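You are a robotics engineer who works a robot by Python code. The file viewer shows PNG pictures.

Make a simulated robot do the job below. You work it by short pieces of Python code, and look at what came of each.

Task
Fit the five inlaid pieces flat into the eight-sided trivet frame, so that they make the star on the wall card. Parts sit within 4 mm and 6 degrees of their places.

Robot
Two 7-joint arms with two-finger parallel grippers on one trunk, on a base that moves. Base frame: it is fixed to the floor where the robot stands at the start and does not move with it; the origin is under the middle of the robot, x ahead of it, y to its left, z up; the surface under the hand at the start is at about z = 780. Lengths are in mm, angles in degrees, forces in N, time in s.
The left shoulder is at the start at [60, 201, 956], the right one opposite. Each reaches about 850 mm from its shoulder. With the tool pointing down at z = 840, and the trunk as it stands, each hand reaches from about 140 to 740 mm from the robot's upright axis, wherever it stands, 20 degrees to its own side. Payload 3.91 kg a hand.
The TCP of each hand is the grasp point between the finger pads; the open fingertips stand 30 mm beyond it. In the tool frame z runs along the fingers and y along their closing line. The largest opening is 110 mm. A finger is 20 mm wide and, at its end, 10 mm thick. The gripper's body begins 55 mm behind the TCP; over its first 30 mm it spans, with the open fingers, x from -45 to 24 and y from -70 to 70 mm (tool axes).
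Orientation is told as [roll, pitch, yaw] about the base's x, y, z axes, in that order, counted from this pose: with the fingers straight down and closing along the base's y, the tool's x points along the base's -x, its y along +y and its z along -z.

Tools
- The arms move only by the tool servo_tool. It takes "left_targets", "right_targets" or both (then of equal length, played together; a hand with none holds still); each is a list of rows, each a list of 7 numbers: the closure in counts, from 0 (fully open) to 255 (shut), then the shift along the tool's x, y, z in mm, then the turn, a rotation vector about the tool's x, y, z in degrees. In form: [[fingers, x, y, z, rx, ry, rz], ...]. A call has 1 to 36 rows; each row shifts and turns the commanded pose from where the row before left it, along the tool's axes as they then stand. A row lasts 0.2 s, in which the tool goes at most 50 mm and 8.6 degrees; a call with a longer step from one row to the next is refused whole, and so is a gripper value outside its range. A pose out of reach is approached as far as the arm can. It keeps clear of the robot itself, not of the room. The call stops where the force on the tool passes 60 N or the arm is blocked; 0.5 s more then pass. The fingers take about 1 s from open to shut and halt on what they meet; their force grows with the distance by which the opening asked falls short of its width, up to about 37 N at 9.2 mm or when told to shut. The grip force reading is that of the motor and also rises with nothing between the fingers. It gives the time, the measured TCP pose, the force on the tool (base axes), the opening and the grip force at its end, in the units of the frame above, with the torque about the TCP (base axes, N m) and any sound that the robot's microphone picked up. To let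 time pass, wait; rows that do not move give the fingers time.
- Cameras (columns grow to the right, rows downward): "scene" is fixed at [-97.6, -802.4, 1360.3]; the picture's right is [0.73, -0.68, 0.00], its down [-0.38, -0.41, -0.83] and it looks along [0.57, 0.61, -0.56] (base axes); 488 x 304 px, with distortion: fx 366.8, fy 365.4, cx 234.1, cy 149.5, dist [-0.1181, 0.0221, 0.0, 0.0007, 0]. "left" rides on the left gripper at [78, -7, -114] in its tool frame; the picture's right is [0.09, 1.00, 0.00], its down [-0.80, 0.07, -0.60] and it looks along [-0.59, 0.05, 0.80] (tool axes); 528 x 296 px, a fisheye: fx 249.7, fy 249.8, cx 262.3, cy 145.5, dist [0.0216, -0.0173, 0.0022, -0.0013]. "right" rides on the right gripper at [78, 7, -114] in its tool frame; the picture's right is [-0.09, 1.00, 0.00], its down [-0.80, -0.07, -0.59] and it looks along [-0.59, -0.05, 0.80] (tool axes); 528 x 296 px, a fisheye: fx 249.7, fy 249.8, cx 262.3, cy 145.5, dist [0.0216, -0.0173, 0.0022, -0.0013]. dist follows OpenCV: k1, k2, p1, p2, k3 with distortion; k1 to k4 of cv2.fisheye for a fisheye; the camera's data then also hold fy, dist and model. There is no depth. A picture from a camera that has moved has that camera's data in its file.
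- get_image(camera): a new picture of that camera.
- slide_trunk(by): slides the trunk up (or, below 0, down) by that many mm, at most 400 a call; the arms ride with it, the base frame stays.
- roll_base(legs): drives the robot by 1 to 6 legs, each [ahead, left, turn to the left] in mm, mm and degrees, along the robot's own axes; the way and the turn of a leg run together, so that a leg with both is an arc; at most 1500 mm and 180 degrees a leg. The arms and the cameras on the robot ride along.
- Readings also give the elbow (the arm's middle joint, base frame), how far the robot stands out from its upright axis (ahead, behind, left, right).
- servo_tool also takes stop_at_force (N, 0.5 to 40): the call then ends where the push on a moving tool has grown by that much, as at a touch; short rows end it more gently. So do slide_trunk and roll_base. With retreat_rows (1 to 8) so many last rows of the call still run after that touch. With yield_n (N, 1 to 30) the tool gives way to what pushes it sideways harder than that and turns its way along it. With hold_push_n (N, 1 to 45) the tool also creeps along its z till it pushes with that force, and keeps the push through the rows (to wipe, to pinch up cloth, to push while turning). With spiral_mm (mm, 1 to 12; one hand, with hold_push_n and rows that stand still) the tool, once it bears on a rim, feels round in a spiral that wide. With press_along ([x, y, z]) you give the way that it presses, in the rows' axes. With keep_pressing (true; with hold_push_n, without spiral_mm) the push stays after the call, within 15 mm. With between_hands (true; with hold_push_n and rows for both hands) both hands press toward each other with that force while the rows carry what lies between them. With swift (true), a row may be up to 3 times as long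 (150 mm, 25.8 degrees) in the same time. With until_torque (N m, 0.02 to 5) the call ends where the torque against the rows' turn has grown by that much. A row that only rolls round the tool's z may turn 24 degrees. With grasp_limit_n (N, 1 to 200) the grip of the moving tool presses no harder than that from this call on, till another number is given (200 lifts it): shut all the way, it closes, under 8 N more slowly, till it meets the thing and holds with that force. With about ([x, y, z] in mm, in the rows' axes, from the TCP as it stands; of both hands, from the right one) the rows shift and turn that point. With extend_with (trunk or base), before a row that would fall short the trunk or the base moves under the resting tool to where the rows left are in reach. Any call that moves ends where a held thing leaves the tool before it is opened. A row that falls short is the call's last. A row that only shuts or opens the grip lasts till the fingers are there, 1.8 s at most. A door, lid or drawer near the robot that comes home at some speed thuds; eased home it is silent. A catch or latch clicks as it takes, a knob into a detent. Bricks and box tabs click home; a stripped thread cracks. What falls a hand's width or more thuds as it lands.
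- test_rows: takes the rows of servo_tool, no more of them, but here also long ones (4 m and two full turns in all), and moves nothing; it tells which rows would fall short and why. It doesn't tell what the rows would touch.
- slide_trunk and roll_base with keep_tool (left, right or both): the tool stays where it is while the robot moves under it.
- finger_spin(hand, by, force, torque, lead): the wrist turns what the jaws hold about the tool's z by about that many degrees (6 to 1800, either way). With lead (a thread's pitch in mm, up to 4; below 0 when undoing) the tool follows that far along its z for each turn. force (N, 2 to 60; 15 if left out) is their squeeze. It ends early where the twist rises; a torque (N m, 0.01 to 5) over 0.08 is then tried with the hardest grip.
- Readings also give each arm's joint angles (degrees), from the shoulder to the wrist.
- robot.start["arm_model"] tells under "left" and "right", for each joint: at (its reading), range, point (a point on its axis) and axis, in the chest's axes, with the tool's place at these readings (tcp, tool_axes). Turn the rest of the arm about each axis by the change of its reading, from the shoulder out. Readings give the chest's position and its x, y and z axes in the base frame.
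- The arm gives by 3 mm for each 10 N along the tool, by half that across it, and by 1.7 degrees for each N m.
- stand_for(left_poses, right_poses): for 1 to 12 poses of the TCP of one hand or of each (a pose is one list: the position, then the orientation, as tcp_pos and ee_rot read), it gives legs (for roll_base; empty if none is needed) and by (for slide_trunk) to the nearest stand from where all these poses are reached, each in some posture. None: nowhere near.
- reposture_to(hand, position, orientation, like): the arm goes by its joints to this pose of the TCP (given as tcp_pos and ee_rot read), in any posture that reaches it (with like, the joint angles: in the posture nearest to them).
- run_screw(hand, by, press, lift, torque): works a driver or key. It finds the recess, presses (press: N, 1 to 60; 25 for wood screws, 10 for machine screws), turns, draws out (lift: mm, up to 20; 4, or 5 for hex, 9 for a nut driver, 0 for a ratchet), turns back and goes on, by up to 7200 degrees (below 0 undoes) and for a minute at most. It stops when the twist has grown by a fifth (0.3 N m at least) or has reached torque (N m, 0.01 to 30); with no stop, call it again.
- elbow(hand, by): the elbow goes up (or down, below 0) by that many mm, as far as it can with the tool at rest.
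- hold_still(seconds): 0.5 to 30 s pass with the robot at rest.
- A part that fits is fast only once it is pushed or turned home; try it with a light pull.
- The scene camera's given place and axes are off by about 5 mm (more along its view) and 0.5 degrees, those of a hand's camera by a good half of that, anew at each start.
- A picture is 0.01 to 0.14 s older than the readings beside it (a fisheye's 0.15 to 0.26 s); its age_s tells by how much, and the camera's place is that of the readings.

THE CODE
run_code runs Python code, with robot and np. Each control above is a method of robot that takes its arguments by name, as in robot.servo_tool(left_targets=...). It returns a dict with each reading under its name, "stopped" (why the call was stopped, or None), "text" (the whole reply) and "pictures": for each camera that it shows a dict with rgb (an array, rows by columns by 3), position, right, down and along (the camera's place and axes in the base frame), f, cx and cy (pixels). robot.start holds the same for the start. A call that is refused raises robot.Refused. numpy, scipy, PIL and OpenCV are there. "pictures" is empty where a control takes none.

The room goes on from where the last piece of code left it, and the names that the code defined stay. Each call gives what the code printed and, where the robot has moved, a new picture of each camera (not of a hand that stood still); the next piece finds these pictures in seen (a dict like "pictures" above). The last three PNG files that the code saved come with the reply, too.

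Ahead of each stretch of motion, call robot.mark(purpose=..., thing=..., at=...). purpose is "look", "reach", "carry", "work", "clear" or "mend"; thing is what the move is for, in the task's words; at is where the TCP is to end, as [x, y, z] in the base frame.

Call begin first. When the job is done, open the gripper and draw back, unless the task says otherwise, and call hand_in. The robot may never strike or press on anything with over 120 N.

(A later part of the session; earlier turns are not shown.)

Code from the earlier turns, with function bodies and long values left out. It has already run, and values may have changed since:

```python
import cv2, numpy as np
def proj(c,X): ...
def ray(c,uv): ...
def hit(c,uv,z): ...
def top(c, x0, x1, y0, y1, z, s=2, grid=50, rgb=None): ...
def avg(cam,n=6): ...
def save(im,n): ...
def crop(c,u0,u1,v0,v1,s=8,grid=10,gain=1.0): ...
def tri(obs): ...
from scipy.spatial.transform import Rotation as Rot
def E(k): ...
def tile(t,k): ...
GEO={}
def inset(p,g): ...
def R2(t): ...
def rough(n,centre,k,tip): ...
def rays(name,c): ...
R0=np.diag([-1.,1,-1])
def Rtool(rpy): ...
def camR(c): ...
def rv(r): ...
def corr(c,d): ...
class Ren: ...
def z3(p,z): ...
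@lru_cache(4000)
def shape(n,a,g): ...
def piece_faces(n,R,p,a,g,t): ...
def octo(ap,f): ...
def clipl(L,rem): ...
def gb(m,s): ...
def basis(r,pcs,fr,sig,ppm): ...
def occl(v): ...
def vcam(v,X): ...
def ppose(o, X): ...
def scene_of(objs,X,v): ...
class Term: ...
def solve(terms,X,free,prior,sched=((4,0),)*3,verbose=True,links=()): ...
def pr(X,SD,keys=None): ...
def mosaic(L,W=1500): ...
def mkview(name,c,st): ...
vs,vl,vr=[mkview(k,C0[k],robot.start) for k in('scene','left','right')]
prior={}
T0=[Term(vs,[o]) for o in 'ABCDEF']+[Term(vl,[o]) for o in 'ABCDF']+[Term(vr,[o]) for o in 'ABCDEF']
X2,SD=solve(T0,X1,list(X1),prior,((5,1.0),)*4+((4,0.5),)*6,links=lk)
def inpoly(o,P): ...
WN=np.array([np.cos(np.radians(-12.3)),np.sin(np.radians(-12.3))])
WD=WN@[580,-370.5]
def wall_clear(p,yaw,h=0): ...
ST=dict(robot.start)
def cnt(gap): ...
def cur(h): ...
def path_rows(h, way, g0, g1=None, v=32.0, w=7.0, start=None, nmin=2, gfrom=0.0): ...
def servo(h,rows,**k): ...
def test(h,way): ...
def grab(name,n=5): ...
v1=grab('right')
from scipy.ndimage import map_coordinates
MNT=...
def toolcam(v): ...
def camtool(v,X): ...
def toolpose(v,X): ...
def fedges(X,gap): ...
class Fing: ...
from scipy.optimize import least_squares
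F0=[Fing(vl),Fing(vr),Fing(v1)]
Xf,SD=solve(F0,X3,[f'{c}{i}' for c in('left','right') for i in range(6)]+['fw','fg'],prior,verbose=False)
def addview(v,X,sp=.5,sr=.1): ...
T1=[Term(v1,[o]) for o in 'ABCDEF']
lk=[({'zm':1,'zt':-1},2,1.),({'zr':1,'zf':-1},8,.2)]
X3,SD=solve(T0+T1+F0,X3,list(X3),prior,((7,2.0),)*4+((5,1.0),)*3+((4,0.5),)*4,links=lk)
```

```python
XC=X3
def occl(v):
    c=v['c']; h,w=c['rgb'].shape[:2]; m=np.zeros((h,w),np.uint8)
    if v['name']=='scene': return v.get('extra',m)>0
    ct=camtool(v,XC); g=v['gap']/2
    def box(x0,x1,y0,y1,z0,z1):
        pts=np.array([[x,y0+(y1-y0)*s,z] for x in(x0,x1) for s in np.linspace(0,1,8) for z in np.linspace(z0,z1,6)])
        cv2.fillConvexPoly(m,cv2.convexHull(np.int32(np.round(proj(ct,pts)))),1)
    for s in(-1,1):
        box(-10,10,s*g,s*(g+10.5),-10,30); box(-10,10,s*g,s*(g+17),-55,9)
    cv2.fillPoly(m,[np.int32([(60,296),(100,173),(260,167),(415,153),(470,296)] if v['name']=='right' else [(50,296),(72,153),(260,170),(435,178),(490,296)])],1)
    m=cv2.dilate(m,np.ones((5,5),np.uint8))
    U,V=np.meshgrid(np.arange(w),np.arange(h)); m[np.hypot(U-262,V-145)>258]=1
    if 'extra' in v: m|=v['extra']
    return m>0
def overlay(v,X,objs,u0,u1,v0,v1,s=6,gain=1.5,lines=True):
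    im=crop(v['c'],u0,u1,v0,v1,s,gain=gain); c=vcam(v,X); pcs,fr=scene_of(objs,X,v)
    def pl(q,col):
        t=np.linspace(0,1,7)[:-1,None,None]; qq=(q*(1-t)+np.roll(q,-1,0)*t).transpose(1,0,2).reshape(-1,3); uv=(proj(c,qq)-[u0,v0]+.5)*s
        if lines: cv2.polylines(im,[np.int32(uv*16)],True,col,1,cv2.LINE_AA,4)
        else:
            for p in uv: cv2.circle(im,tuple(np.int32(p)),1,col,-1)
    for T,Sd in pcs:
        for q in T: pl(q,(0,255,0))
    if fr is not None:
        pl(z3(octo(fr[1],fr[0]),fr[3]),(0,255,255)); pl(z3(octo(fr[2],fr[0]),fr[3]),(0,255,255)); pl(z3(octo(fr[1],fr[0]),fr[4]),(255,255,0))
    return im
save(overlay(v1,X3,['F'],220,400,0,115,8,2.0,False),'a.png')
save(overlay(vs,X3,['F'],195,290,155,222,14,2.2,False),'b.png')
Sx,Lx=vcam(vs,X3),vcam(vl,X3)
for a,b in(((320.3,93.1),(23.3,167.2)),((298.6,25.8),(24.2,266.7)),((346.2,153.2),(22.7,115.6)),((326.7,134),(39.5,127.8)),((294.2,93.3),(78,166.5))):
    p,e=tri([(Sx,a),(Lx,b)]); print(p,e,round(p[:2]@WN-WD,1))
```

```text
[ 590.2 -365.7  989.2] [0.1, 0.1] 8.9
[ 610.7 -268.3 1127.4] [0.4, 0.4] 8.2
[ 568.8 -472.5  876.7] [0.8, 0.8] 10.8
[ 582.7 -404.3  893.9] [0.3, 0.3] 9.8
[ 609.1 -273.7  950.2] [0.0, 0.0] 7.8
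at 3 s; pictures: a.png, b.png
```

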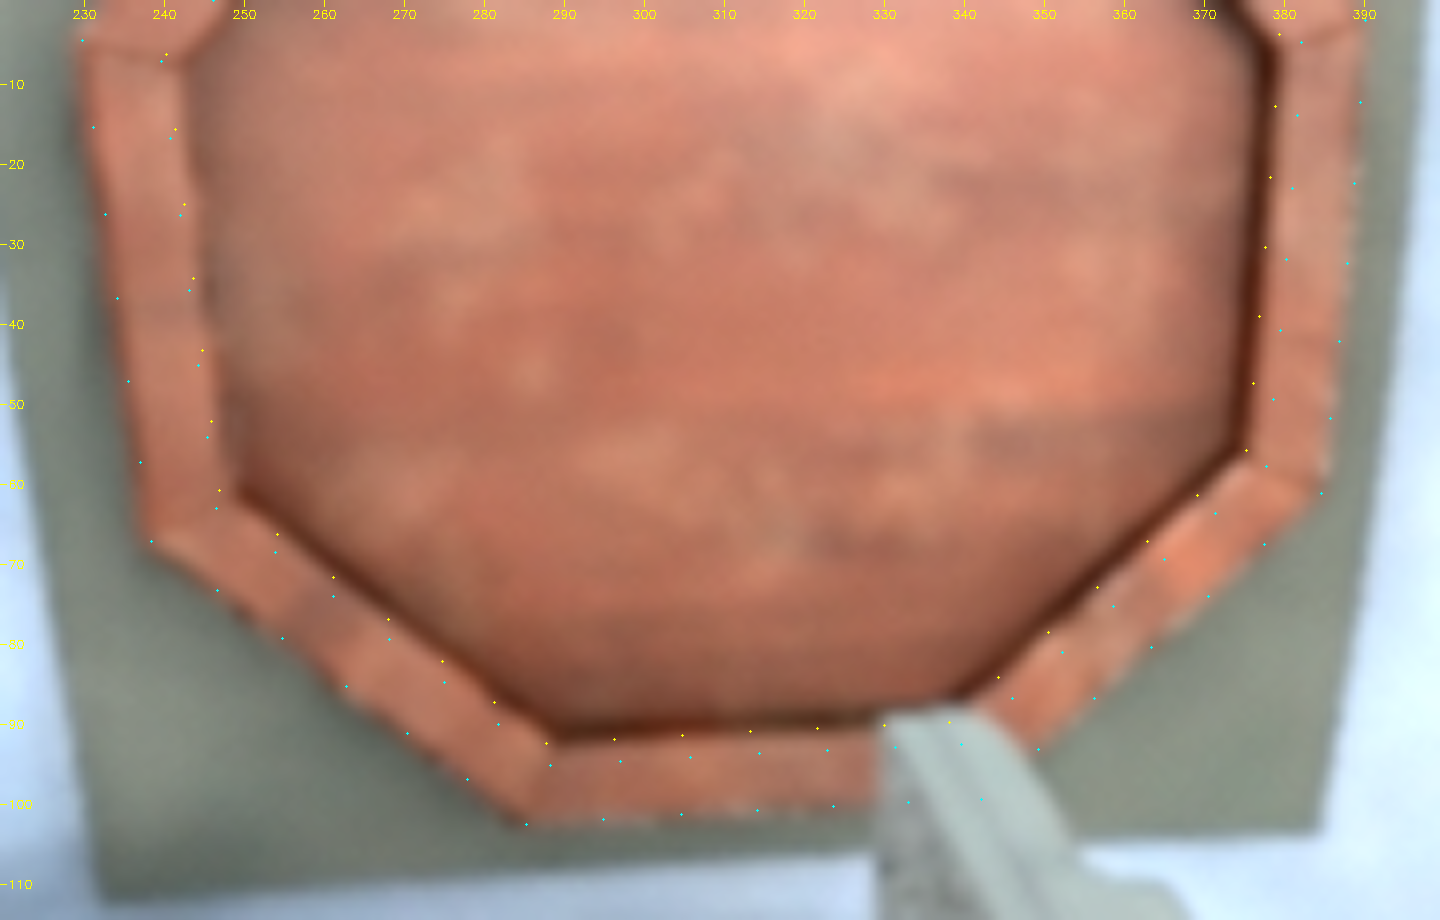

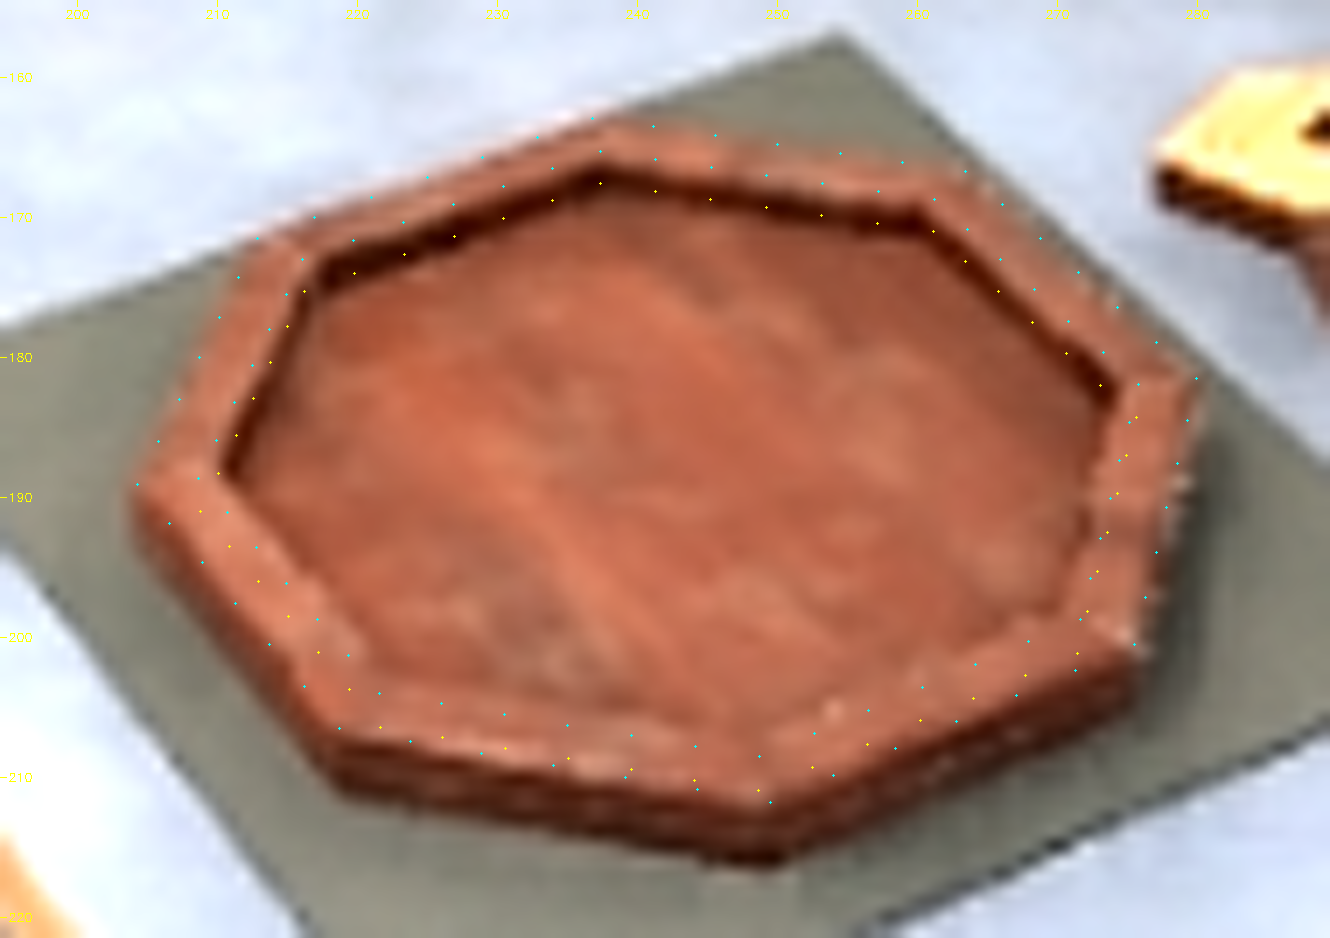

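```python
X3['ai']=73.7; X3['zf']=X3['zr']-7
lk=[({'zm':1,'zt':-1},1.5,1.),({'zr':1,'zf':-1},7,1)]
X3,SD=solve(T0+T1+F0,X3,list(X3),prior,((4,0),)*4,links=lk); XC=X3
pr(X3,SD,list(X3)[:31])
WD+=9
GR={'C':(90,-9.,2.5),'D':(0,0.,0.),'E':(45,0.,8.),'B':(0,11.,-1.8),'A':(90,-5.,6.)}
def grip_pose(n,X,o=None):
    o=o or n; ph,s,y=GR[n]; yaw=(X[o+'t']+ph+90)%180-90
    return np.array([X[o+'x'],X[o+'y']])+R2(X[o+'t']+ph)@[s,y],yaw
def tcp_for(tip,rpy): return np.array(tip,float)-30*Rtool(rpy)[:,2]
p,yaw=grip_pose('C',X3); rpy=(0,-8,yaw); print(p,yaw)
for zt in(835,782):
    t=tcp_for([*p,zt],rpy); B=np.array([[x,y,z] for x in(-45,24) for y in(-70,70) for z in(-55,-85)])@Rtool(rpy).T+t; print(t,WD-(B[:,:2]@WN).max())
```

```text
sc 125.6 step 2.55 zf
sc 124.8 step 1.05 zf
sc 124.2 step 0.25 zf
sc 124.3 step 0.26 zm
a=29.78(0.07)  g=0.56(0.04)  t=9.68(0.16)  zt=780.63(1.16)  zm=781.54(1.31)  zf=793.12(1.22)  zr=796.56(1.13)  ai=73.33(0.19)  ao=85.47(0.19)  Fx=377.47(0.62)  Fy=-319.92(0.38)  Ft=-11.90(0.12)  sigscene=0.32(0.04)  sigleft=0.68(0.03)  sigright=0.96(0.02)  Ax=533.92(0.79)  Ay=-89.20(0.51)  At=-142.55(0.15)  Bx=405.90(0.68)  By=-47.27(0.54)  Bt=-56.59(0.21)  Ex=311.94(0.66)  Ey=-489.80(0.59)  Et=-226.20(0.14)  Cx=526.12(0.79)  Cy=-351.51(0.44)  Ct=-121.88(0.17)  Dx=429.15(0.74)  Dy=-505.70(0.61)  Dt=-382.59(0.15)  scene0=3.55(1.25)
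[ 519.7992221  -344.62972456] -31.878176048558117
[ 516.2537613  -342.42474281  864.70804206] 19.033634384844504
[ 516.2537613  -342.42474281  811.70804206] 19.033634384844504
at 3 s; pictures: none, as the robot has not moved
```

```python
t=tcp_for([p[0]-3,p[1]+1,830],rpy)
robot.mark(purpose='reach',thing='inlaid piece (far one, two light tiles)',at=t.tolist())
r=servo('right',path_rows('right',[(t,rpy)],cnt(88),v=28))
v2=grab('right'); addview(v2,X3); print(t,toolcam(v2)[0])
save(overlay(v2,X3,list('CF'),130,430,0,190,5,1.4,False),'a.png')
```

```text
8 rows {'stopped': None, 'clock': 4.6, 'right_tcp_pos': [514.7, -340.6, 857.6], 'right_ee_rot': [0.4, -7.7, -31.7], 'right_force': [0.1, 0.4, 0.3], 'right_wrist_torque': [0.0, -0.03, 0.0], 'right_finger_gap': 88.0, 'right_grip_force': 0.0, 'right_joint angles': [9.8, 29.1, -1.2, 90.2, -27.4, 52.1, 35.0], 'chest position': [2.1, -0.8, 956.1]}
  > right joints allow a turn about the tool's z of: [200.0, -230.0]
cam in tool [  76.72    6.25 -112.15] spread [0. 0. 0.] [-36.56  -0.    95.  ]
[ 513.2537613  -341.42474281  859.70804206] [ 515.86055692 -341.97719319  856.10944345]
at 5 s; pictures: scene, right, a.png
```

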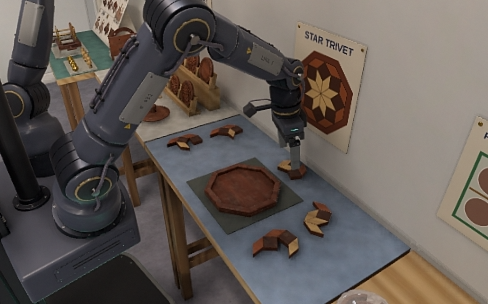

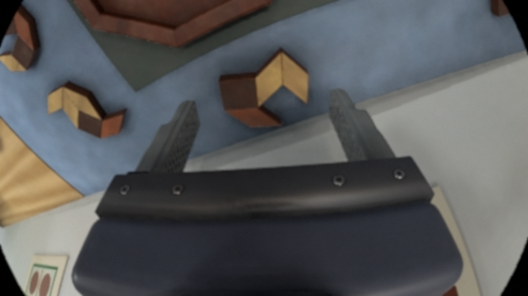

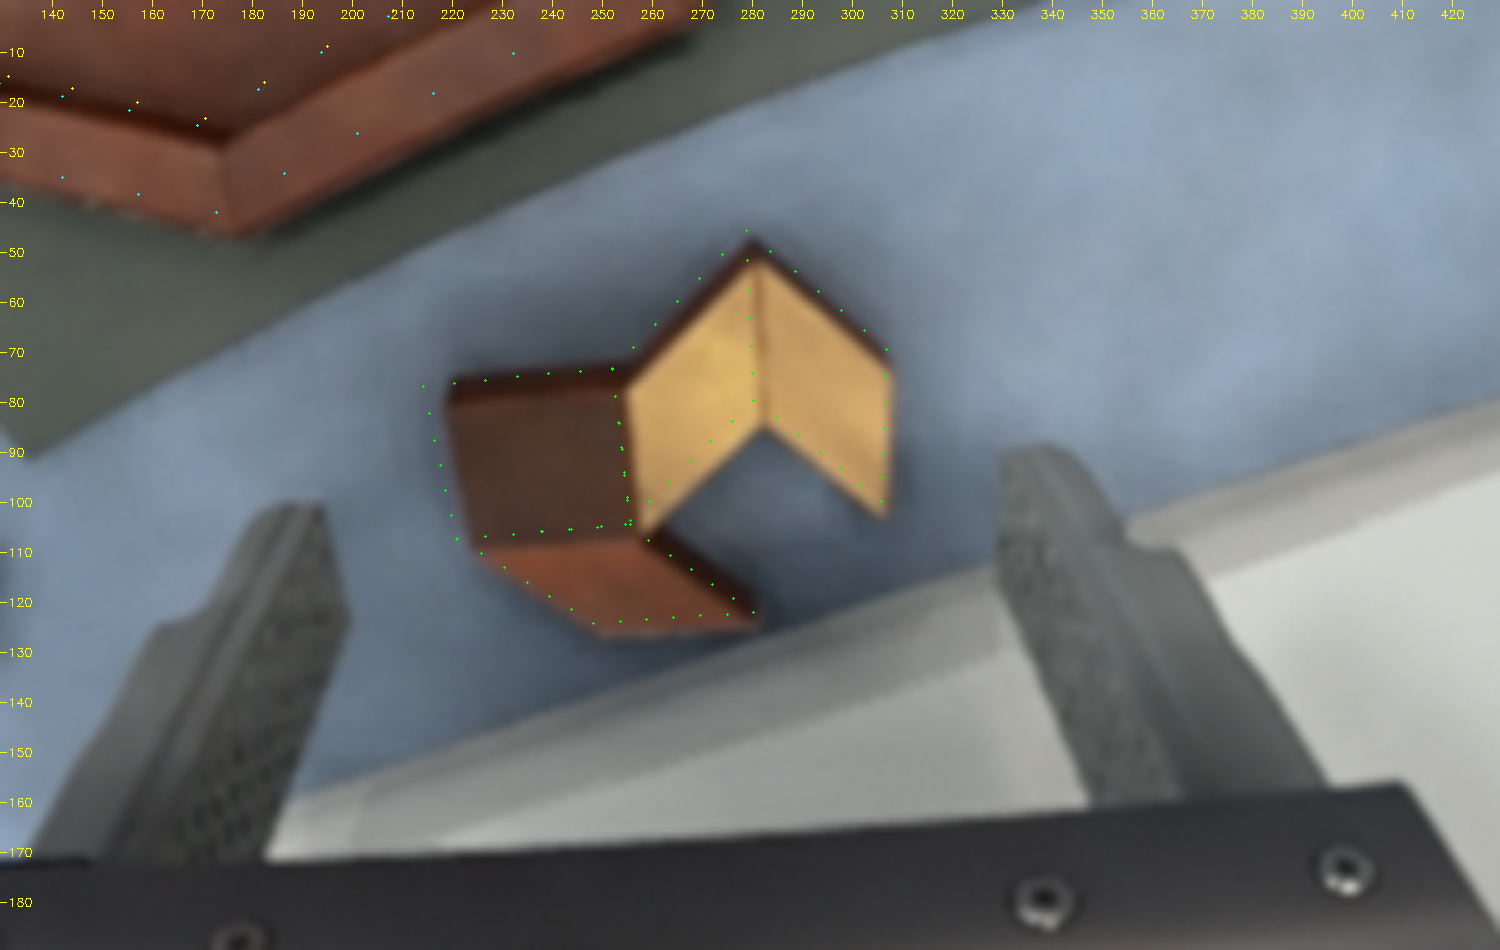

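```python
AM=robot.start['arm_model']
def fk(h,st):
    m=AM[h]; p=np.array(m['tcp']); R=np.array(m['tool_axes']).T; q=np.array(st[h+'_joint angles'])-m['at']
    for i in range(6,-1,-1):
        ax=np.array(m['axis'][i]); Q=rv(ax/np.linalg.norm(ax)*q[i]); p=Q@(p-m['point'][i])+m['point'][i]; R=Q@R
    Cx=np.array(st['chest axes']).T; return Cx@p+st['chest position'],Cx@R
def eul(R): return Rot.from_matrix(R@R0).as_euler('xyz',degrees=True)
def fmt(p,R): return np.r_[p,eul(R)].round(2)
np.set_printoptions(suppress=True,linewidth=200)
print('fk',fmt(*fk('right',ST)))
for v in(vl,vr,v1,v2): addview(v,X3,1.3,.25)
T2=[Term(v2,[o]) for o in 'CDEF']; F0.append(Fing(v2))
X4,SD=solve(T2,X3,[f"v{v2['id']}_{i}" for i in range(6)],prior,((8,2.5),)*5+((5,1),)*2,verbose=False)
X4,SD=solve(T0+T1+T2+F0,X4,list(X4),prior,((4,0),)*5,links=lk); XC=X4
pr(X4,SD)
for v in(vl,vr,v1,v2): print(fmt(v['pt'],v['Rt']),fmt(*toolcam(v)),fmt(*toolpose(v,X4)))
for t_ in T2: t_.prep(X4)
save(mosaic([t_.show(X4,3) for t_ in T2 if t_.ok],2000),'a.png')
```

```text
fk [ 514.27 -339.66  859.32    0.33   -7.81  -31.62]
sc 157.1 step 3.57 scene2
sc 145.6 step 1.91 scene2
sc 144.6 step 0.75 scene2
sc 144.0 step 0.3 zm
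sc 143.9 step 0.65 zm
a=30.12(0.10)  g=0.60(0.03)  t=10.06(0.12)  zt=775.69(1.32)  zm=778.38(1.46)  zf=788.50(1.35)  zr=792.30(1.27)  ai=74.23(0.25)  ao=85.99(0.28)  Fx=379.71(0.71)  Fy=-320.06(0.64)  Ft=-11.90(0.12)  sigscene=0.32(0.04)  sigleft=0.67(0.03)  sigright=0.95(0.02)  Ax=538.42(0.94)  Ay=-87.06(0.86)  At=-142.54(0.16)  Bx=408.94(0.83)  By=-44.78(0.95)  Bt=-56.51(0.22)  Ex=313.43(0.80)  Ey=-491.43(0.92)  Et=-226.32(0.15)  Cx=530.51(0.85)  Cy=-352.10(0.69)  Ct=-122.11(0.13)  Dx=432.11(0.81)  Dy=-507.87(0.94)  Dt=-382.97(0.14)  scene0=2.41(1.54)  scene1=-0.72(1.18)  scene2=-15.45(2.48)  scene3=-0.28(0.04)  scene4=-0.23(0.09)  scene5=0.12(0.08)  left0=0.97(0.55)  left1=1.91(0.55)  left2=8.38(0.76)  left3=-0.04(0.20)  left4=0.18(0.18)  left5=-0.04(0.12)  right0=-0.12(0.39)  right1=2.05(0.41)  right2=1.07(0.87)  right3=-0.37(0.13)  right4=0.08(0.13)  right5=-0.21(0.10)  fw=9.62(0.12)  fg=0.09(0.24)  v1_0=1.55(1.01)  v1_1=2.38(0.93)  v1_2=1.47(0.87)  v1_3=-0.20(0.18)  v1_4=0.26(0.18)  v1_5=-0.11(0.14)  v2_0=0.35(0.81)  v2_1=-0.70(0.81)  v2_2=-0.50(0.84)  v2_3=-0.04(0.14)  v2_4=0.07(0.13)  v2_5=0.08(0.11)  v3_0=0.07(0.67)  v3_1=-0.86(0.68)  v3_2=1.94(0.67)  v3_3=-0.16(0.13)  v3_4=0.06(0.12)  v3_5=-0.11(0.11)  v4_0=0.48(0.67)  v4_1=-0.92(0.68)  v4_2=-2.57(0.79)  v4_3=0.21(0.14)  v4_4=0.04(0.13)  v4_5=-0.46(0.11)
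[ 445.1   -8.1 1074.2    0.1    0.1    0.1] [ 443.37   -8.66 1074.02    0.06    0.07    0.02] [ 446.34   -6.27 1074.5     0.22   -0.12    0.26]
[ 314.  -407.1 1086.     0.1    0.     0. ] [ 314.44 -408.63 1085.97   -0.05    0.03   -0.03] [ 313.73 -408.03 1086.01    0.06   -0.03   -0.05]
[ 382.6 -378.9  951.1   -0.3   -1.9  -12.2] [ 382.9  -379.37  950.81   -0.12   -1.93  -12.35] [ 383.77 -379.43  948.98   -0.16   -2.09  -12.22]
[ 514.7 -340.6  857.6    0.4   -7.7  -31.7] [ 515.86 -341.98  856.11    0.39   -7.81  -31.7 ] [ 513.88 -339.9   856.98    0.11   -7.58  -31.3 ]
at 5 s; pictures: a.png
```

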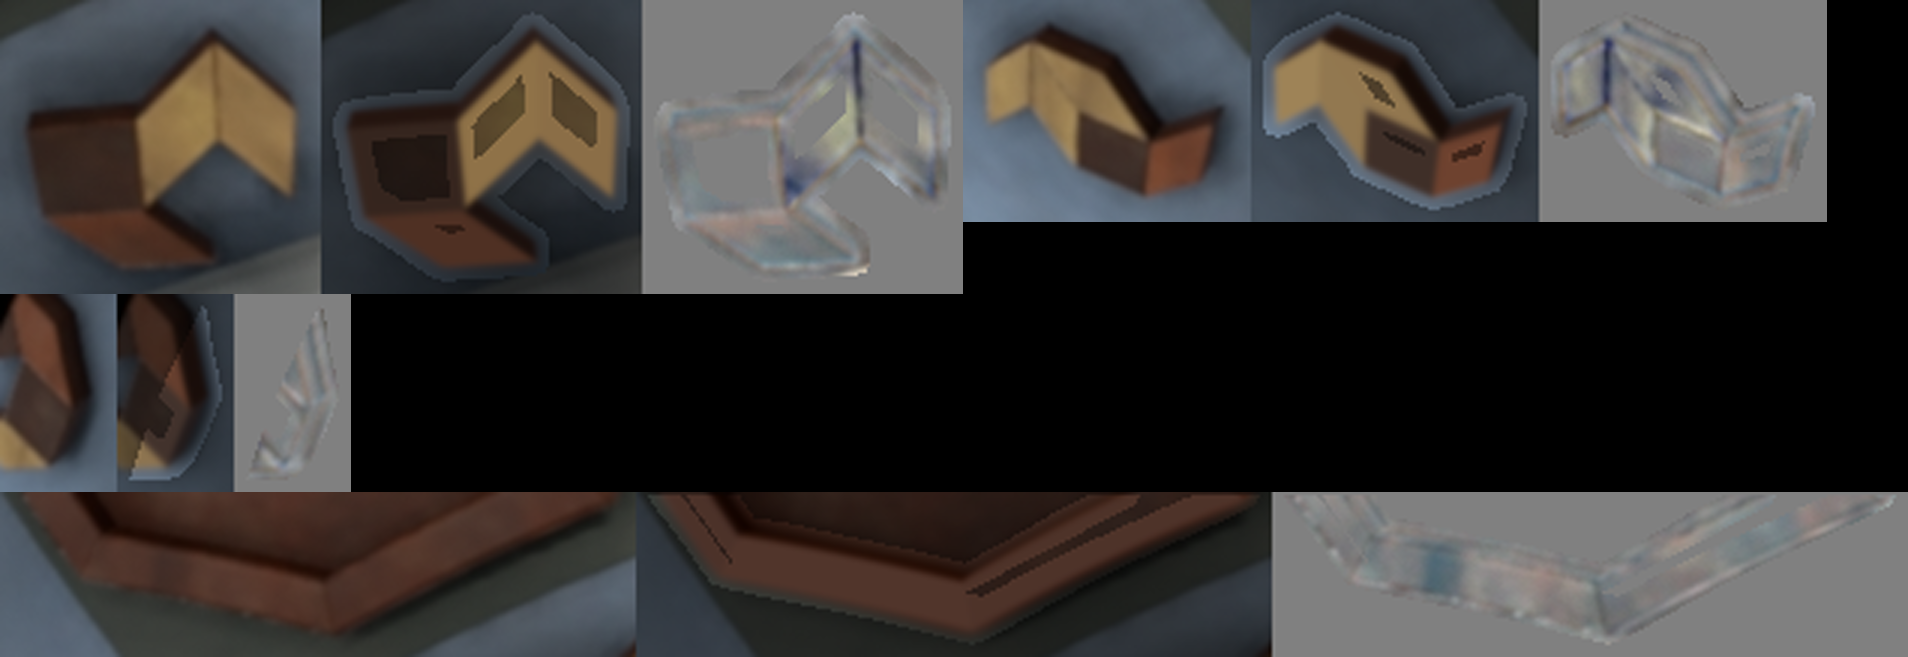

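```python
def setpose(v,p,R):
    pm,Rm=MNT[v['name']]; Rc=R@Rm
    v['c']=dict(v['c'],position=p+R@pm,right=Rc[:,0],down=Rc[:,1],along=Rc[:,2])
def fuse(v,st=None):
    if 'raw' not in v: v['raw']=toolcam(v)
    L=[v['raw'],(v['pt'],v['Rt'])]+([fk(v['name'],st)] if st else [])
    setpose(v,np.mean([l[0] for l in L],0),Rot.from_matrix([l[1] for l in L]).mean().as_matrix())
for v,st in((vl,robot.start),(vr,robot.start),(v1,dict(ST,**{'right_joint angles':[18.4,4.9,1.8,101.5,-21.1,66.9,2.4],'chest position':[2.1,-1.0,955.4]})),(v2,ST)):
    old=vcam(v,X4); fuse(v,st); addview(v,X4,.9,.2)
    R=camR(v['c']); d=np.r_[R.T@(old['position']-v['c']['position']),Rot.from_matrix(R.T@camR(old)).as_rotvec(degrees=True)]
    for i in range(6): X4[f"v{v['id']}_{i}"]=d[i]-X4[f"{v['name']}{i}"]
prior['a']=(30,.1)
X4,SD=solve(T0+T1+T2+F0,X4,list(X4),prior,((4,0),)*3,links=lk); XC=X4
pr(X4,SD)
p,yaw=grip_pose('C',X4); rpy=(0,-8,yaw); s0=toolpose(v2,X4); print(fmt(*s0),p,yaw)
t=tcp_for([*p,X4['zt']+1.4+5],rpy); print(t)
robot.mark(purpose='reach',thing='inlaid piece (far one, two light tiles)',at=tcp_for([*p,X4['zt']+1.4],rpy).tolist())
r=servo('right',path_rows('right',[(t,rpy)],cnt(88),v=16,start=s0))
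dn=Rtool(rpy).T@[0,0,-1.]
r=servo('right',[[cnt(88),*(dn*1.0),0,0,0]]*8,stop_at_force=2.5)
v3=grab('right'); fuse(v3,ST); addview(v3,X4,.9,.2); print(fmt(*toolcam(v3)))
save(overlay(v3,X4,list('C'),130,430,0,190,5,1.4,False),'a.png')
```

```text
sc 143.9 step 1.87 zm
sc 143.9 step 0.59 zm
sc 143.9 step 0.34 zm
a=30.02(0.06)  g=0.59(0.03)  t=9.99(0.12)  zt=777.81(1.06)  zm=781.18(1.17)  zf=790.06(1.13)  zr=794.41(1.02)  ai=73.85(0.17)  ao=85.66(0.20)  Fx=378.98(0.61)  Fy=-319.54(0.51)  Ft=-11.90(0.11)  sigscene=0.32(0.04)  sigleft=0.67(0.03)  sigright=0.95(0.02)  Ax=537.34(0.78)  Ay=-87.30(0.65)  At=-142.55(0.16)  Bx=408.31(0.73)  By=-45.13(0.69)  Bt=-56.52(0.21)  Ex=312.96(0.68)  Ey=-490.26(0.68)  Et=-226.33(0.14)  Cx=529.37(0.70)  Cy=-351.46(0.54)  Ct=-122.13(0.13)  Dx=431.23(0.70)  Dy=-506.69(0.68)  Dt=-383.00(0.13)  scene0=1.22(1.41)  scene1=-1.93(1.06)  scene2=-13.63(1.72)  scene3=-0.27(0.04)  scene4=-0.20(0.08)  scene5=0.12(0.07)  left0=0.87(0.49)  left1=1.84(0.51)  left2=8.13(0.75)  left3=-0.08(0.18)  left4=0.21(0.17)  left5=-0.05(0.11)  right0=-0.13(0.34)  right1=2.06(0.36)  right2=0.79(0.84)  right3=-0.38(0.11)  right4=0.08(0.11)  right5=-0.20(0.09)  fw=9.63(0.12)  fg=0.16(0.24)  v1_0=0.69(0.71)  v1_1=1.14(0.72)  v1_2=0.58(0.68)  v1_3=-0.15(0.15)  v1_4=0.18(0.15)  v1_5=-0.07(0.12)  v2_0=0.02(0.62)  v2_1=-0.25(0.64)  v2_2=-0.41(0.60)  v2_3=-0.02(0.11)  v2_4=-0.00(0.11)  v2_5=0.08(0.09)  v3_0=0.07(0.51)  v3_1=-0.43(0.53)  v3_2=1.57(0.50)  v3_3=-0.12(0.11)  v3_4=0.04(0.11)  v3_5=0.04(0.09)  v4_0=-0.05(0.53)  v4_1=-0.75(0.54)  v4_2=-1.89(0.58)  v4_3=0.17(0.12)  v4_4=0.01(0.12)  v4_5=-0.43(0.09)
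[ 513.15 -339.53  858.24    0.09   -7.58  -31.32] [ 523.07304926 -344.55639202] -32.1295687638371
[ 519.5372972  -342.33587538  813.91602435]
5 rows {'stopped': None, 'clock': 6.0, 'right_tcp_pos': [522.6, -344.2, 813.8], 'right_ee_rot': [0.2, -8.6, -32.6], 'right_force': [0.9, 0.0, 0.0], 'right_wrist_torque': [0.02, 0.03, 0.02], 'right_finger_gap': 88.0, 'right_grip_force': 0.0, 'right_joint angles': [10.4, 34.1, -3.1, 90.8, -28.9, 45.6, 37.2], 'chest position': [2.2, -0.8, 956.1]}
  > right joints allow a turn about the tool's z of: [200.0, -230.0]
8 rows {'stopped': "stopped in row 7 (right hand): the force on the tool changed by as much as was asked; the commanded pose now lies on the row's line, as far along as the tool got", 'clock': 7.9, 'right_tcp_pos': [520.6, -344.0, 810.6], 'right_ee_rot': [0.3, -8.6, -32.6], 'right_force': [0.8, 0.5, 1.4], 'right_wrist_torque': [0.02, 0.0, 0.01], 'right_finger_gap': 88.0, 'right_grip_force': 0.0, 'right_joint angles': [10.5, 34.2, -3.3, 91.2, -29.1, 45.0, 37.4], 'chest position': [2.1, -0.8, 956.0]}
  > right joints allow a turn about the tool's z of: [200.0, -230.0]
  > stopped in row 7 (right hand): the force on the tool changed by as much as was asked; the commanded pose now lies on the row's line, as far along as the tool got
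cam in tool [  76.75    6.3  -113.02] spread [0. 0. 0.] [-36.51  -0.12  95.05]
[ 520.73 -344.56  811.04    0.19   -8.63  -32.64]
at 8 s; pictures: scene, right, a.png
```

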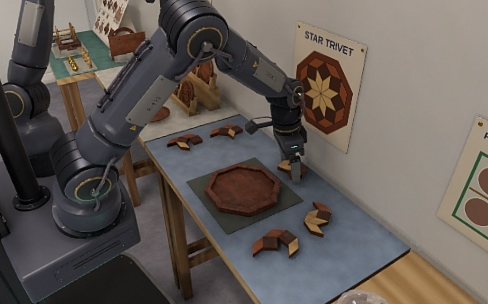

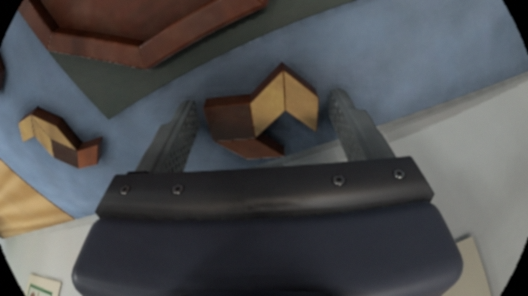

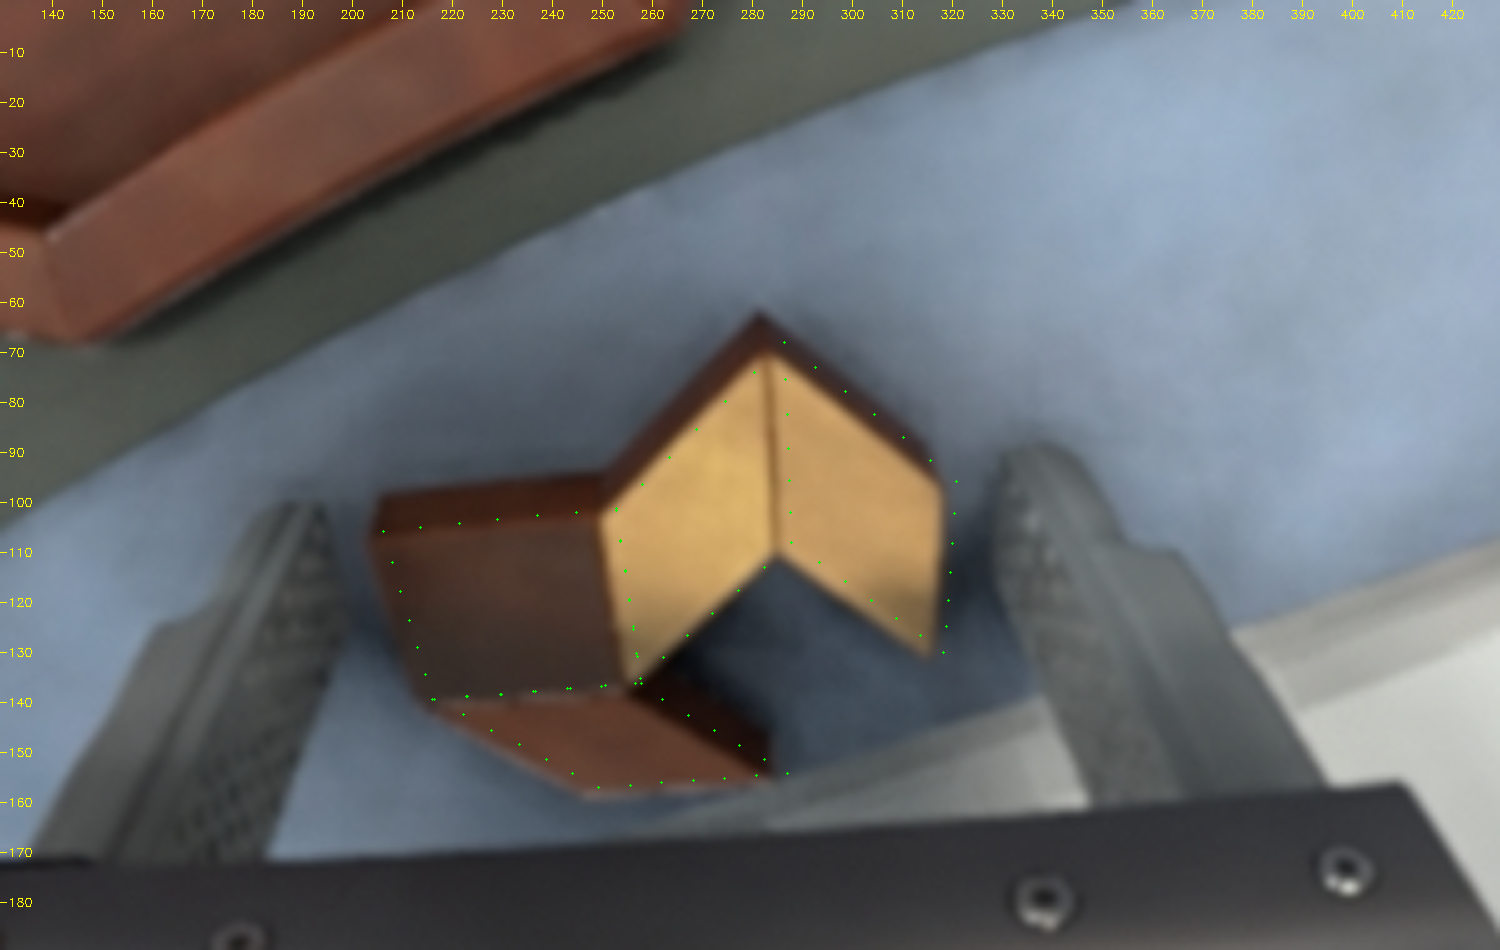

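```python
def vkeys(v): return [f"v{v['id']}_{i}" for i in range(6)]
def tips(v,X):
    p,R=toolpose(v,X); g=v['gap']/2
    return np.array([[x,y,30] for y in(-g-5,g+5) for x in(10,-10)])@R.T+p
T3=[Term(v3,[o]) for o in 'CDEF']
X5,SD=solve(T3,X4,vkeys(v3),prior,((8,2.5),)*4+((5,1),)*2,verbose=False)
X5,SD=solve(T0+T1+T2+T3+F0,X5,list(X5),prior,((4,0),)*4,links=lk)
pr(X5,SD,list(X5)[:51]); print(fmt(*toolpose(v3,X5)),tips(v3,X5)[:,2]-X5['zt'],grip_pose('C',X5))
for t_ in T3: t_.prep(X5)
save(mosaic([t_.show(X5,3) for t_ in T3 if t_.ok],2000),'a.png')
```

```text
sc 163.1 step 0.59 v5_1
sc 162.9 step 0.69 scene0
sc 163.0 step 0.35 scene0
sc 162.7 step 0.28 zm
a=29.99(0.06)  g=0.60(0.02)  t=10.39(0.09)  zt=778.76(0.80)  zm=782.62(0.92)  zf=790.24(0.84)  zr=795.89(0.77)  ai=73.65(0.15)  ao=85.40(0.17)  Fx=378.39(0.51)  Fy=-319.50(0.45)  Ft=-11.92(0.10)  sigscene=0.33(0.04)  sigleft=0.67(0.03)  sigright=0.96(0.02)  Ax=537.03(0.66)  Ay=-87.46(0.57)  At=-142.60(0.15)  Bx=408.17(0.64)  By=-45.28(0.63)  Bt=-56.53(0.21)  Ex=312.52(0.59)  Ey=-489.71(0.59)  Et=-226.37(0.14)  Cx=528.87(0.56)  Cy=-351.30(0.47)  Ct=-122.11(0.11)  Dx=430.63(0.57)  Dy=-506.28(0.59)  Dt=-383.18(0.12)  scene0=-0.25(1.31)  scene1=-2.37(0.90)  scene2=-13.08(1.61)  scene3=-0.24(0.04)  scene4=-0.13(0.08)  scene5=0.12(0.07)  left0=0.87(0.49)  left1=2.08(0.49)  left2=7.47(0.69)  left3=-0.04(0.17)  left4=0.22(0.16)  left5=-0.03(0.11)  right0=0.08(0.31)  right1=2.14(0.32)  right2=-0.08(0.75)  right3=-0.40(0.10)  right4=0.02(0.10)  right5=-0.16(0.08)  fw=9.63(0.12)  fg=0.38(0.22)  v1_0=0.53(0.68)
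[ 521.61 -342.94  810.78    0.17   -8.58  -32.66] [0.72459564 3.70955018 1.01605452 4.00100906] (array([ 522.57897812, -344.39918732]), -32.10991122626659)
at 8 s; pictures: none, as the robot has not moved
```

```python
XC=X5
def target(n,X,F='F',out=0.):
    th=X[F+'t']-90; c=GEO[n]['com']*X['a']; c=c*(1+out/np.linalg.norm(c))
    return np.array([X[F+'x'],X[F+'y']])+R2(th)@c,th
GR['C']=(90,-12.,2.5); WID={'C':71.2,'D':41.2,'E':71.2,'B':71.2,'A':50.}
im=np.full((1000,1000,3),220,np.uint8); X=X5; f=np.array([X['Fx'],X['Fy'],X['Ft']])
px=lambda w:np.int32(np.stack([500-(w[:,1]-f[1])*5,500-(w[:,0]-f[0])*5],1))
cv2.fillPoly(im,[px(octo(X['ao'],f))],(150,90,70)); cv2.fillPoly(im,[px(octo(X['ai'],f))],(255,255,255))
for n in 'ABCDE':
    c,th=target(n,X)
    for q,t_ in zip(shape(n,30.,.6)[0],GEO[n]['types']): cv2.fillPoly(im,[px(q@R2(th).T+c)],{'L':(220,180,90),'S':(110,80,70),'R':(200,110,70)}[t_])
for n,col in zip('ABCDE',[(255,0,0),(0,160,0),(0,0,255),(200,0,200),(0,170,200)]):
    c,th=target(n,X); ph,s,y=GR[n]; cv2.putText(im,n,tuple(px(c[None])[0]),0,1,col,2)
    for sg in(-1,1):
        Q=(np.array([[-10,0],[10,0],[10,13],[-10,13]])*[1,sg]+[s,y+sg*WID[n]/2])@R2(th+ph).T+c
        cv2.polylines(im,[px(Q)],True,col,2)
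        print(n,sg,'rim clearance',round(X['ai']-max(((Q-f[:2])@R2(f[2])@E(k)).max() for k in range(8)),1))
save(im,'plan.png')
```

```text
A -1 rim clearance 29.7
A 1 rim clearance -14.9
B -1 rim clearance 45.7
B 1 rim clearance -11.2
C -1 rim clearance 3.9
C 1 rim clearance 24.9
D -1 rim clearance 17.2
D 1 rim clearance 17.2
E -1 rim clearance -11.2
E 1 rim clearance 48.5
at 8 s; pictures: plan.png
```

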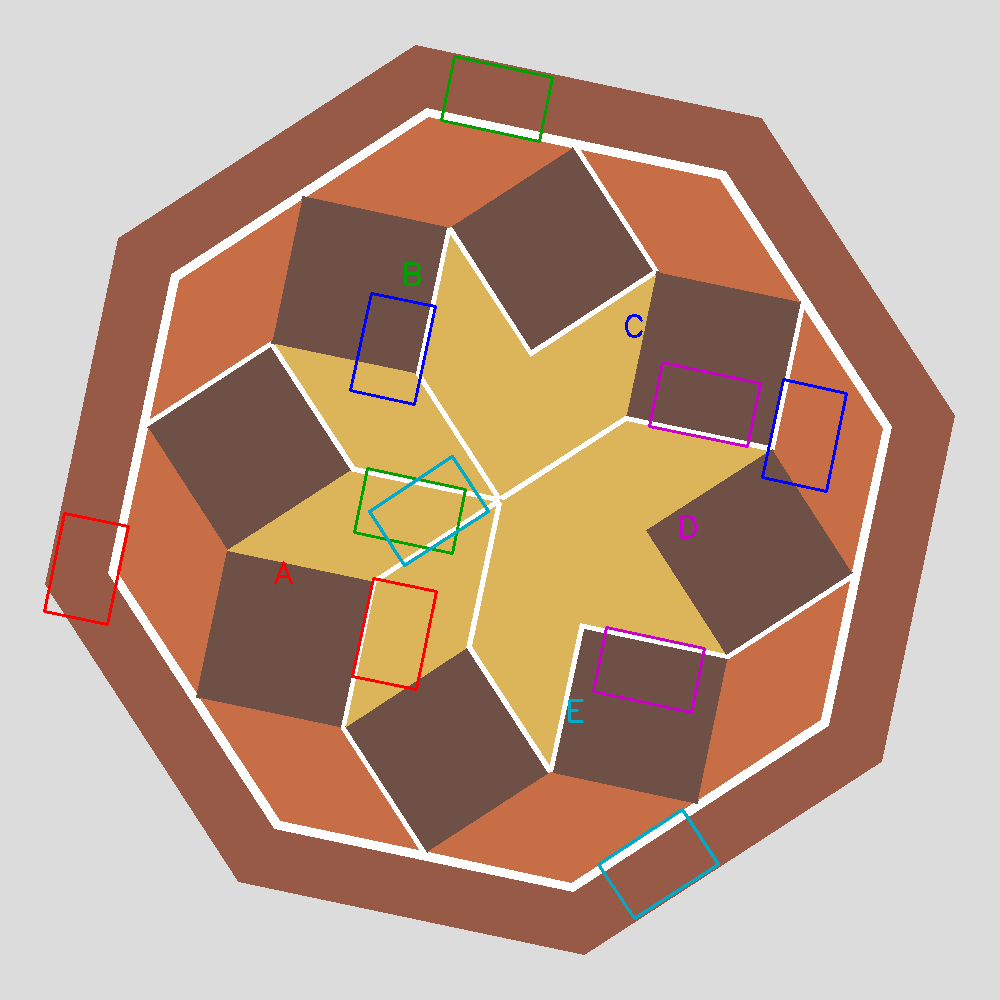

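```python
GR['C']=(90,-11.,2.5)
s0=toolpose(v3,X5); p,yaw=grip_pose('C',X5); e=eul(s0[1]); rpy=(0,e[1],yaw)
tip=s0[0]+30*s0[1][:,2]; t=tcp_for([*p,tip[2]+1.3],rpy); print(fmt(*s0),t,rpy)
robot.mark(purpose='reach',thing='inlaid piece (far one, two light tiles)',at=t.tolist())
rows=path_rows('right',[(t+[1.5,-1,0],rpy),(t,rpy)],cnt(88),start=s0)
r=servo('right',rows+[[255,0,0,0,0,0,0]],grasp_limit_n=16)
v4=grab('right'); fuse(v4,ST); addview(v4,X5,.9,.2); print(fmt(*toolcam(v4)))
save(overlay(v4,X5,list('C'),130,430,0,190,5,1.4,False),'g.png')
```

```text
[ 521.61 -342.94  810.78    0.17   -8.58  -32.66] [ 517.09239915 -340.95614011  812.08487001] (0, np.float64(-8.583333763826122), -32.10991122626659)
4 rows {'stopped': None, 'clock': 10.3, 'right_tcp_pos': [517.5, -343.0, 812.3], 'right_ee_rot': [0.2, -8.7, -32.1], 'right_force': [-0.6, -0.1, -0.3], 'right_wrist_torque': [0.02, 0.02, 0.0], 'right_finger_gap': 70.7, 'right_grip_force': 13.2, 'right_joint angles': [10.4, 33.5, -3.3, 92.4, -29.3, 44.5, 37.2], 'chest position': [2.1, -0.8, 956.1]}
  > right joints allow a turn about the tool's z of: [200.0, -230.0]
cam in tool [  78.3     6.98 -111.81] spread [0. 0. 0.] [-36.39  -0.03  94.97]
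[ 516.95 -342.71  811.9     0.17   -8.67  -32.08]
at 10 s; pictures: scene, right, g.png
```

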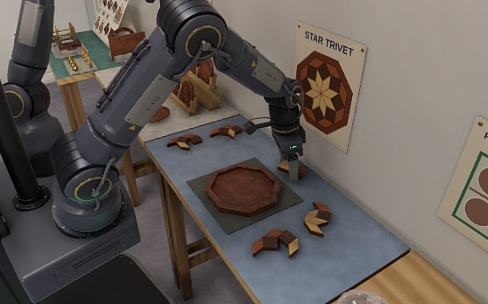

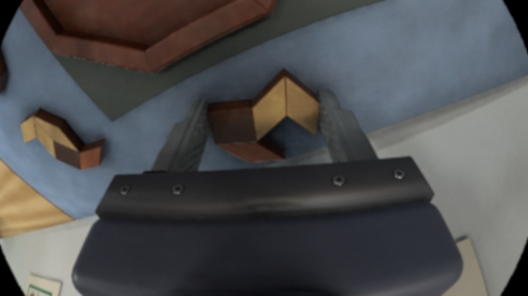

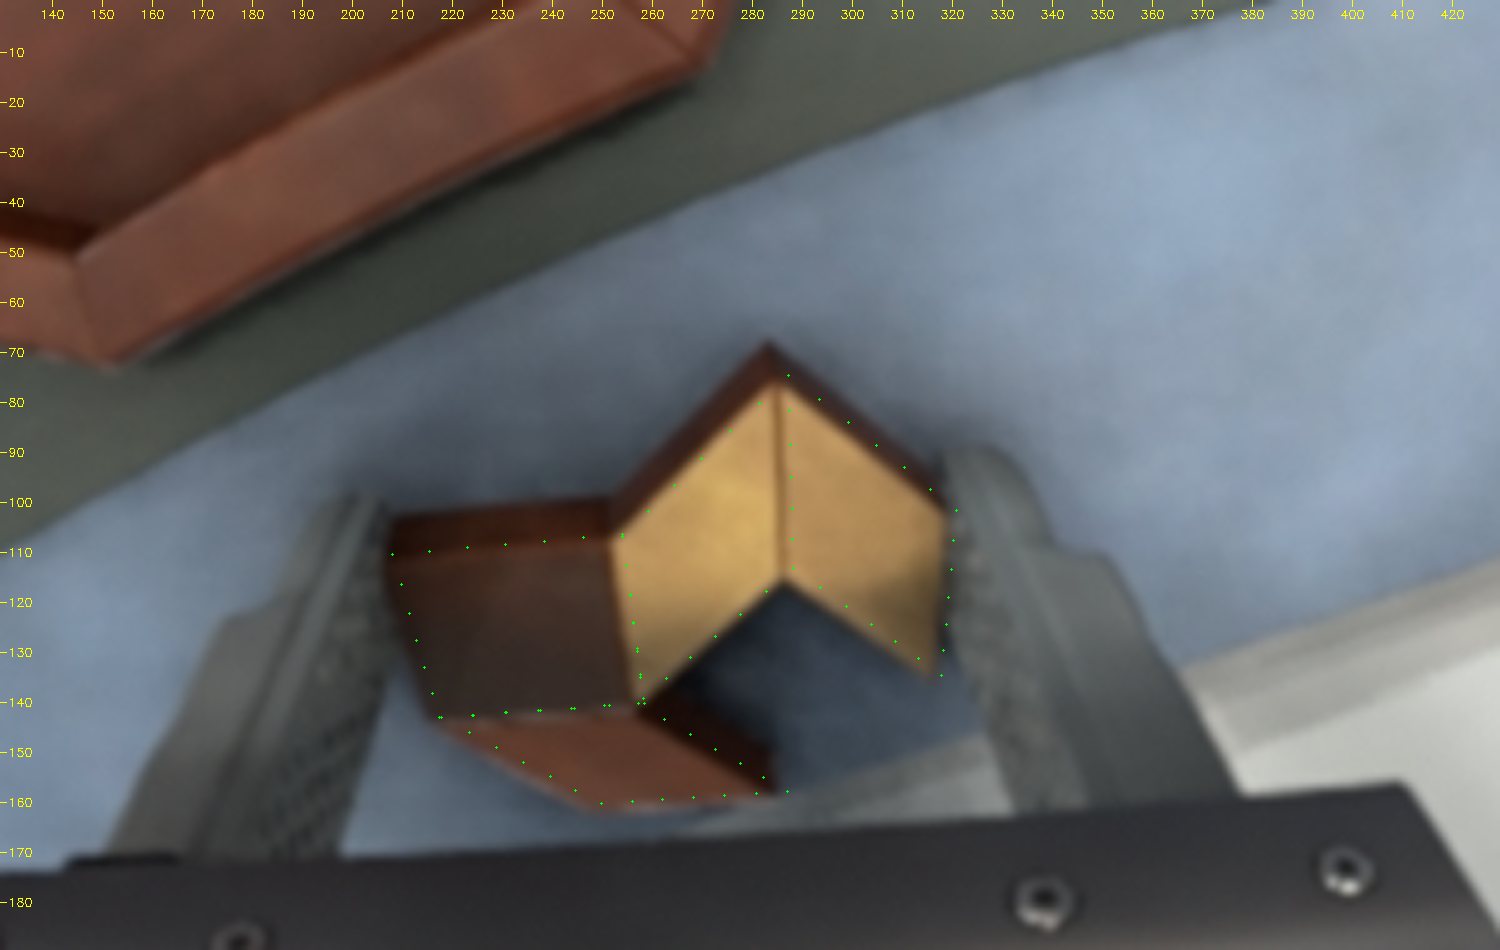

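```python
def cp(X,a,b):
    for q in 'xyt': X[b+q]=X[a+q]
def inhand(v,X,o):
    p,R=toolpose(v,X); Rp,pp=ppose(o,X); return R.T@(pp-p),R.T@Rp
def tool_for(H,xy,th,ztop):
    Rp=Rot.from_euler('z',th,degrees=True).as_matrix(); R=Rp@H[1].T; return np.r_[xy,ztop]-R@H[0],eul(R)
cp(X5,'C','Cg'); T4=[Term(v4,[o]) for o in('Cg','D','F')]
X5,SD=solve(T4,X5,vkeys(v4)+['Cgx','Cgy','Cgt'],prior,((7,2),)*3+((4,0),)*4,verbose=False); pr(X5,SD)
HC=inhand(v4,X5,'Cg'); print(HC[0],Rot.from_matrix(HC[1]).as_euler('xyz',degrees=True),tips(v4,X5)[:,2]-X5['zt'])
xy,th=target('C',X5); t,rpy=tool_for(HC,xy,th,X5['zr']+10+10); s0=toolpose(v4,X5); e0=eul(s0[1]); print(t,rpy)
robot.mark(purpose='carry',thing='inlaid piece (far one, two light tiles)',at=t.tolist())
way=[(s0[0]+[-2,0,22],e0),(s0[0]+[-22,0,42],e0+(rpy-e0)*.1),(t+[22,0,10],e0+(rpy-e0)*.85),(t,rpy)]
r=servo('right',path_rows('right',way,255,v=20,start=s0))
v5=grab('right'); fuse(v5,ST); addview(v5,X5,.9,.2); print(fmt(*toolcam(v5)))
save(overlay(v5,X5,['F'],130,430,0,190,5,1.4,False),'g.png')
```

```text
v6_0=0.96(0.19)  v6_1=1.08(0.20)  v6_2=-0.01(0.20)  v6_3=0.48(0.06)  v6_4=0.05(0.05)  v6_5=0.12(0.04)  Cgx=529.02(0.15)  Cgy=-351.64(0.12)  Cgt=-121.98(0.13)
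[-11.57341716  -2.40565346  24.64961624] [171.79728362   0.31165749 -90.16028963] [1.80091252 4.65411729 2.26759255 5.12079732]
[ 397.01949381 -338.85337318  838.65011433] [  0.33476169  -8.20181218 -12.08161988]
10 rows {'stopped': None, 'clock': 12.9, 'right_tcp_pos': [396.5, -338.3, 839.5], 'right_ee_rot': [-0.1, -8.3, -12.0], 'right_force': [-0.1, -0.2, 0.1], 'right_wrist_torque': [-0.02, 0.03, 0.0], 'right_finger_gap': 70.7, 'right_grip_force': 13.5, 'right_joint angles': [16.1, 14.0, -0.7, 116.3, -29.6, 38.8, 15.3], 'chest position': [1.8, -0.8, 956.1]}
  > right joints allow a turn about the tool's z of: [240.0, -200.0]
cam in tool [  77.78    6.86 -113.23] spread [0. 0. 0.] [-36.43   0.04  95.13]
[ 396.36 -338.02  839.53   -0.08   -8.3   -12.03]
at 13 s; pictures: scene, right, g.png
```

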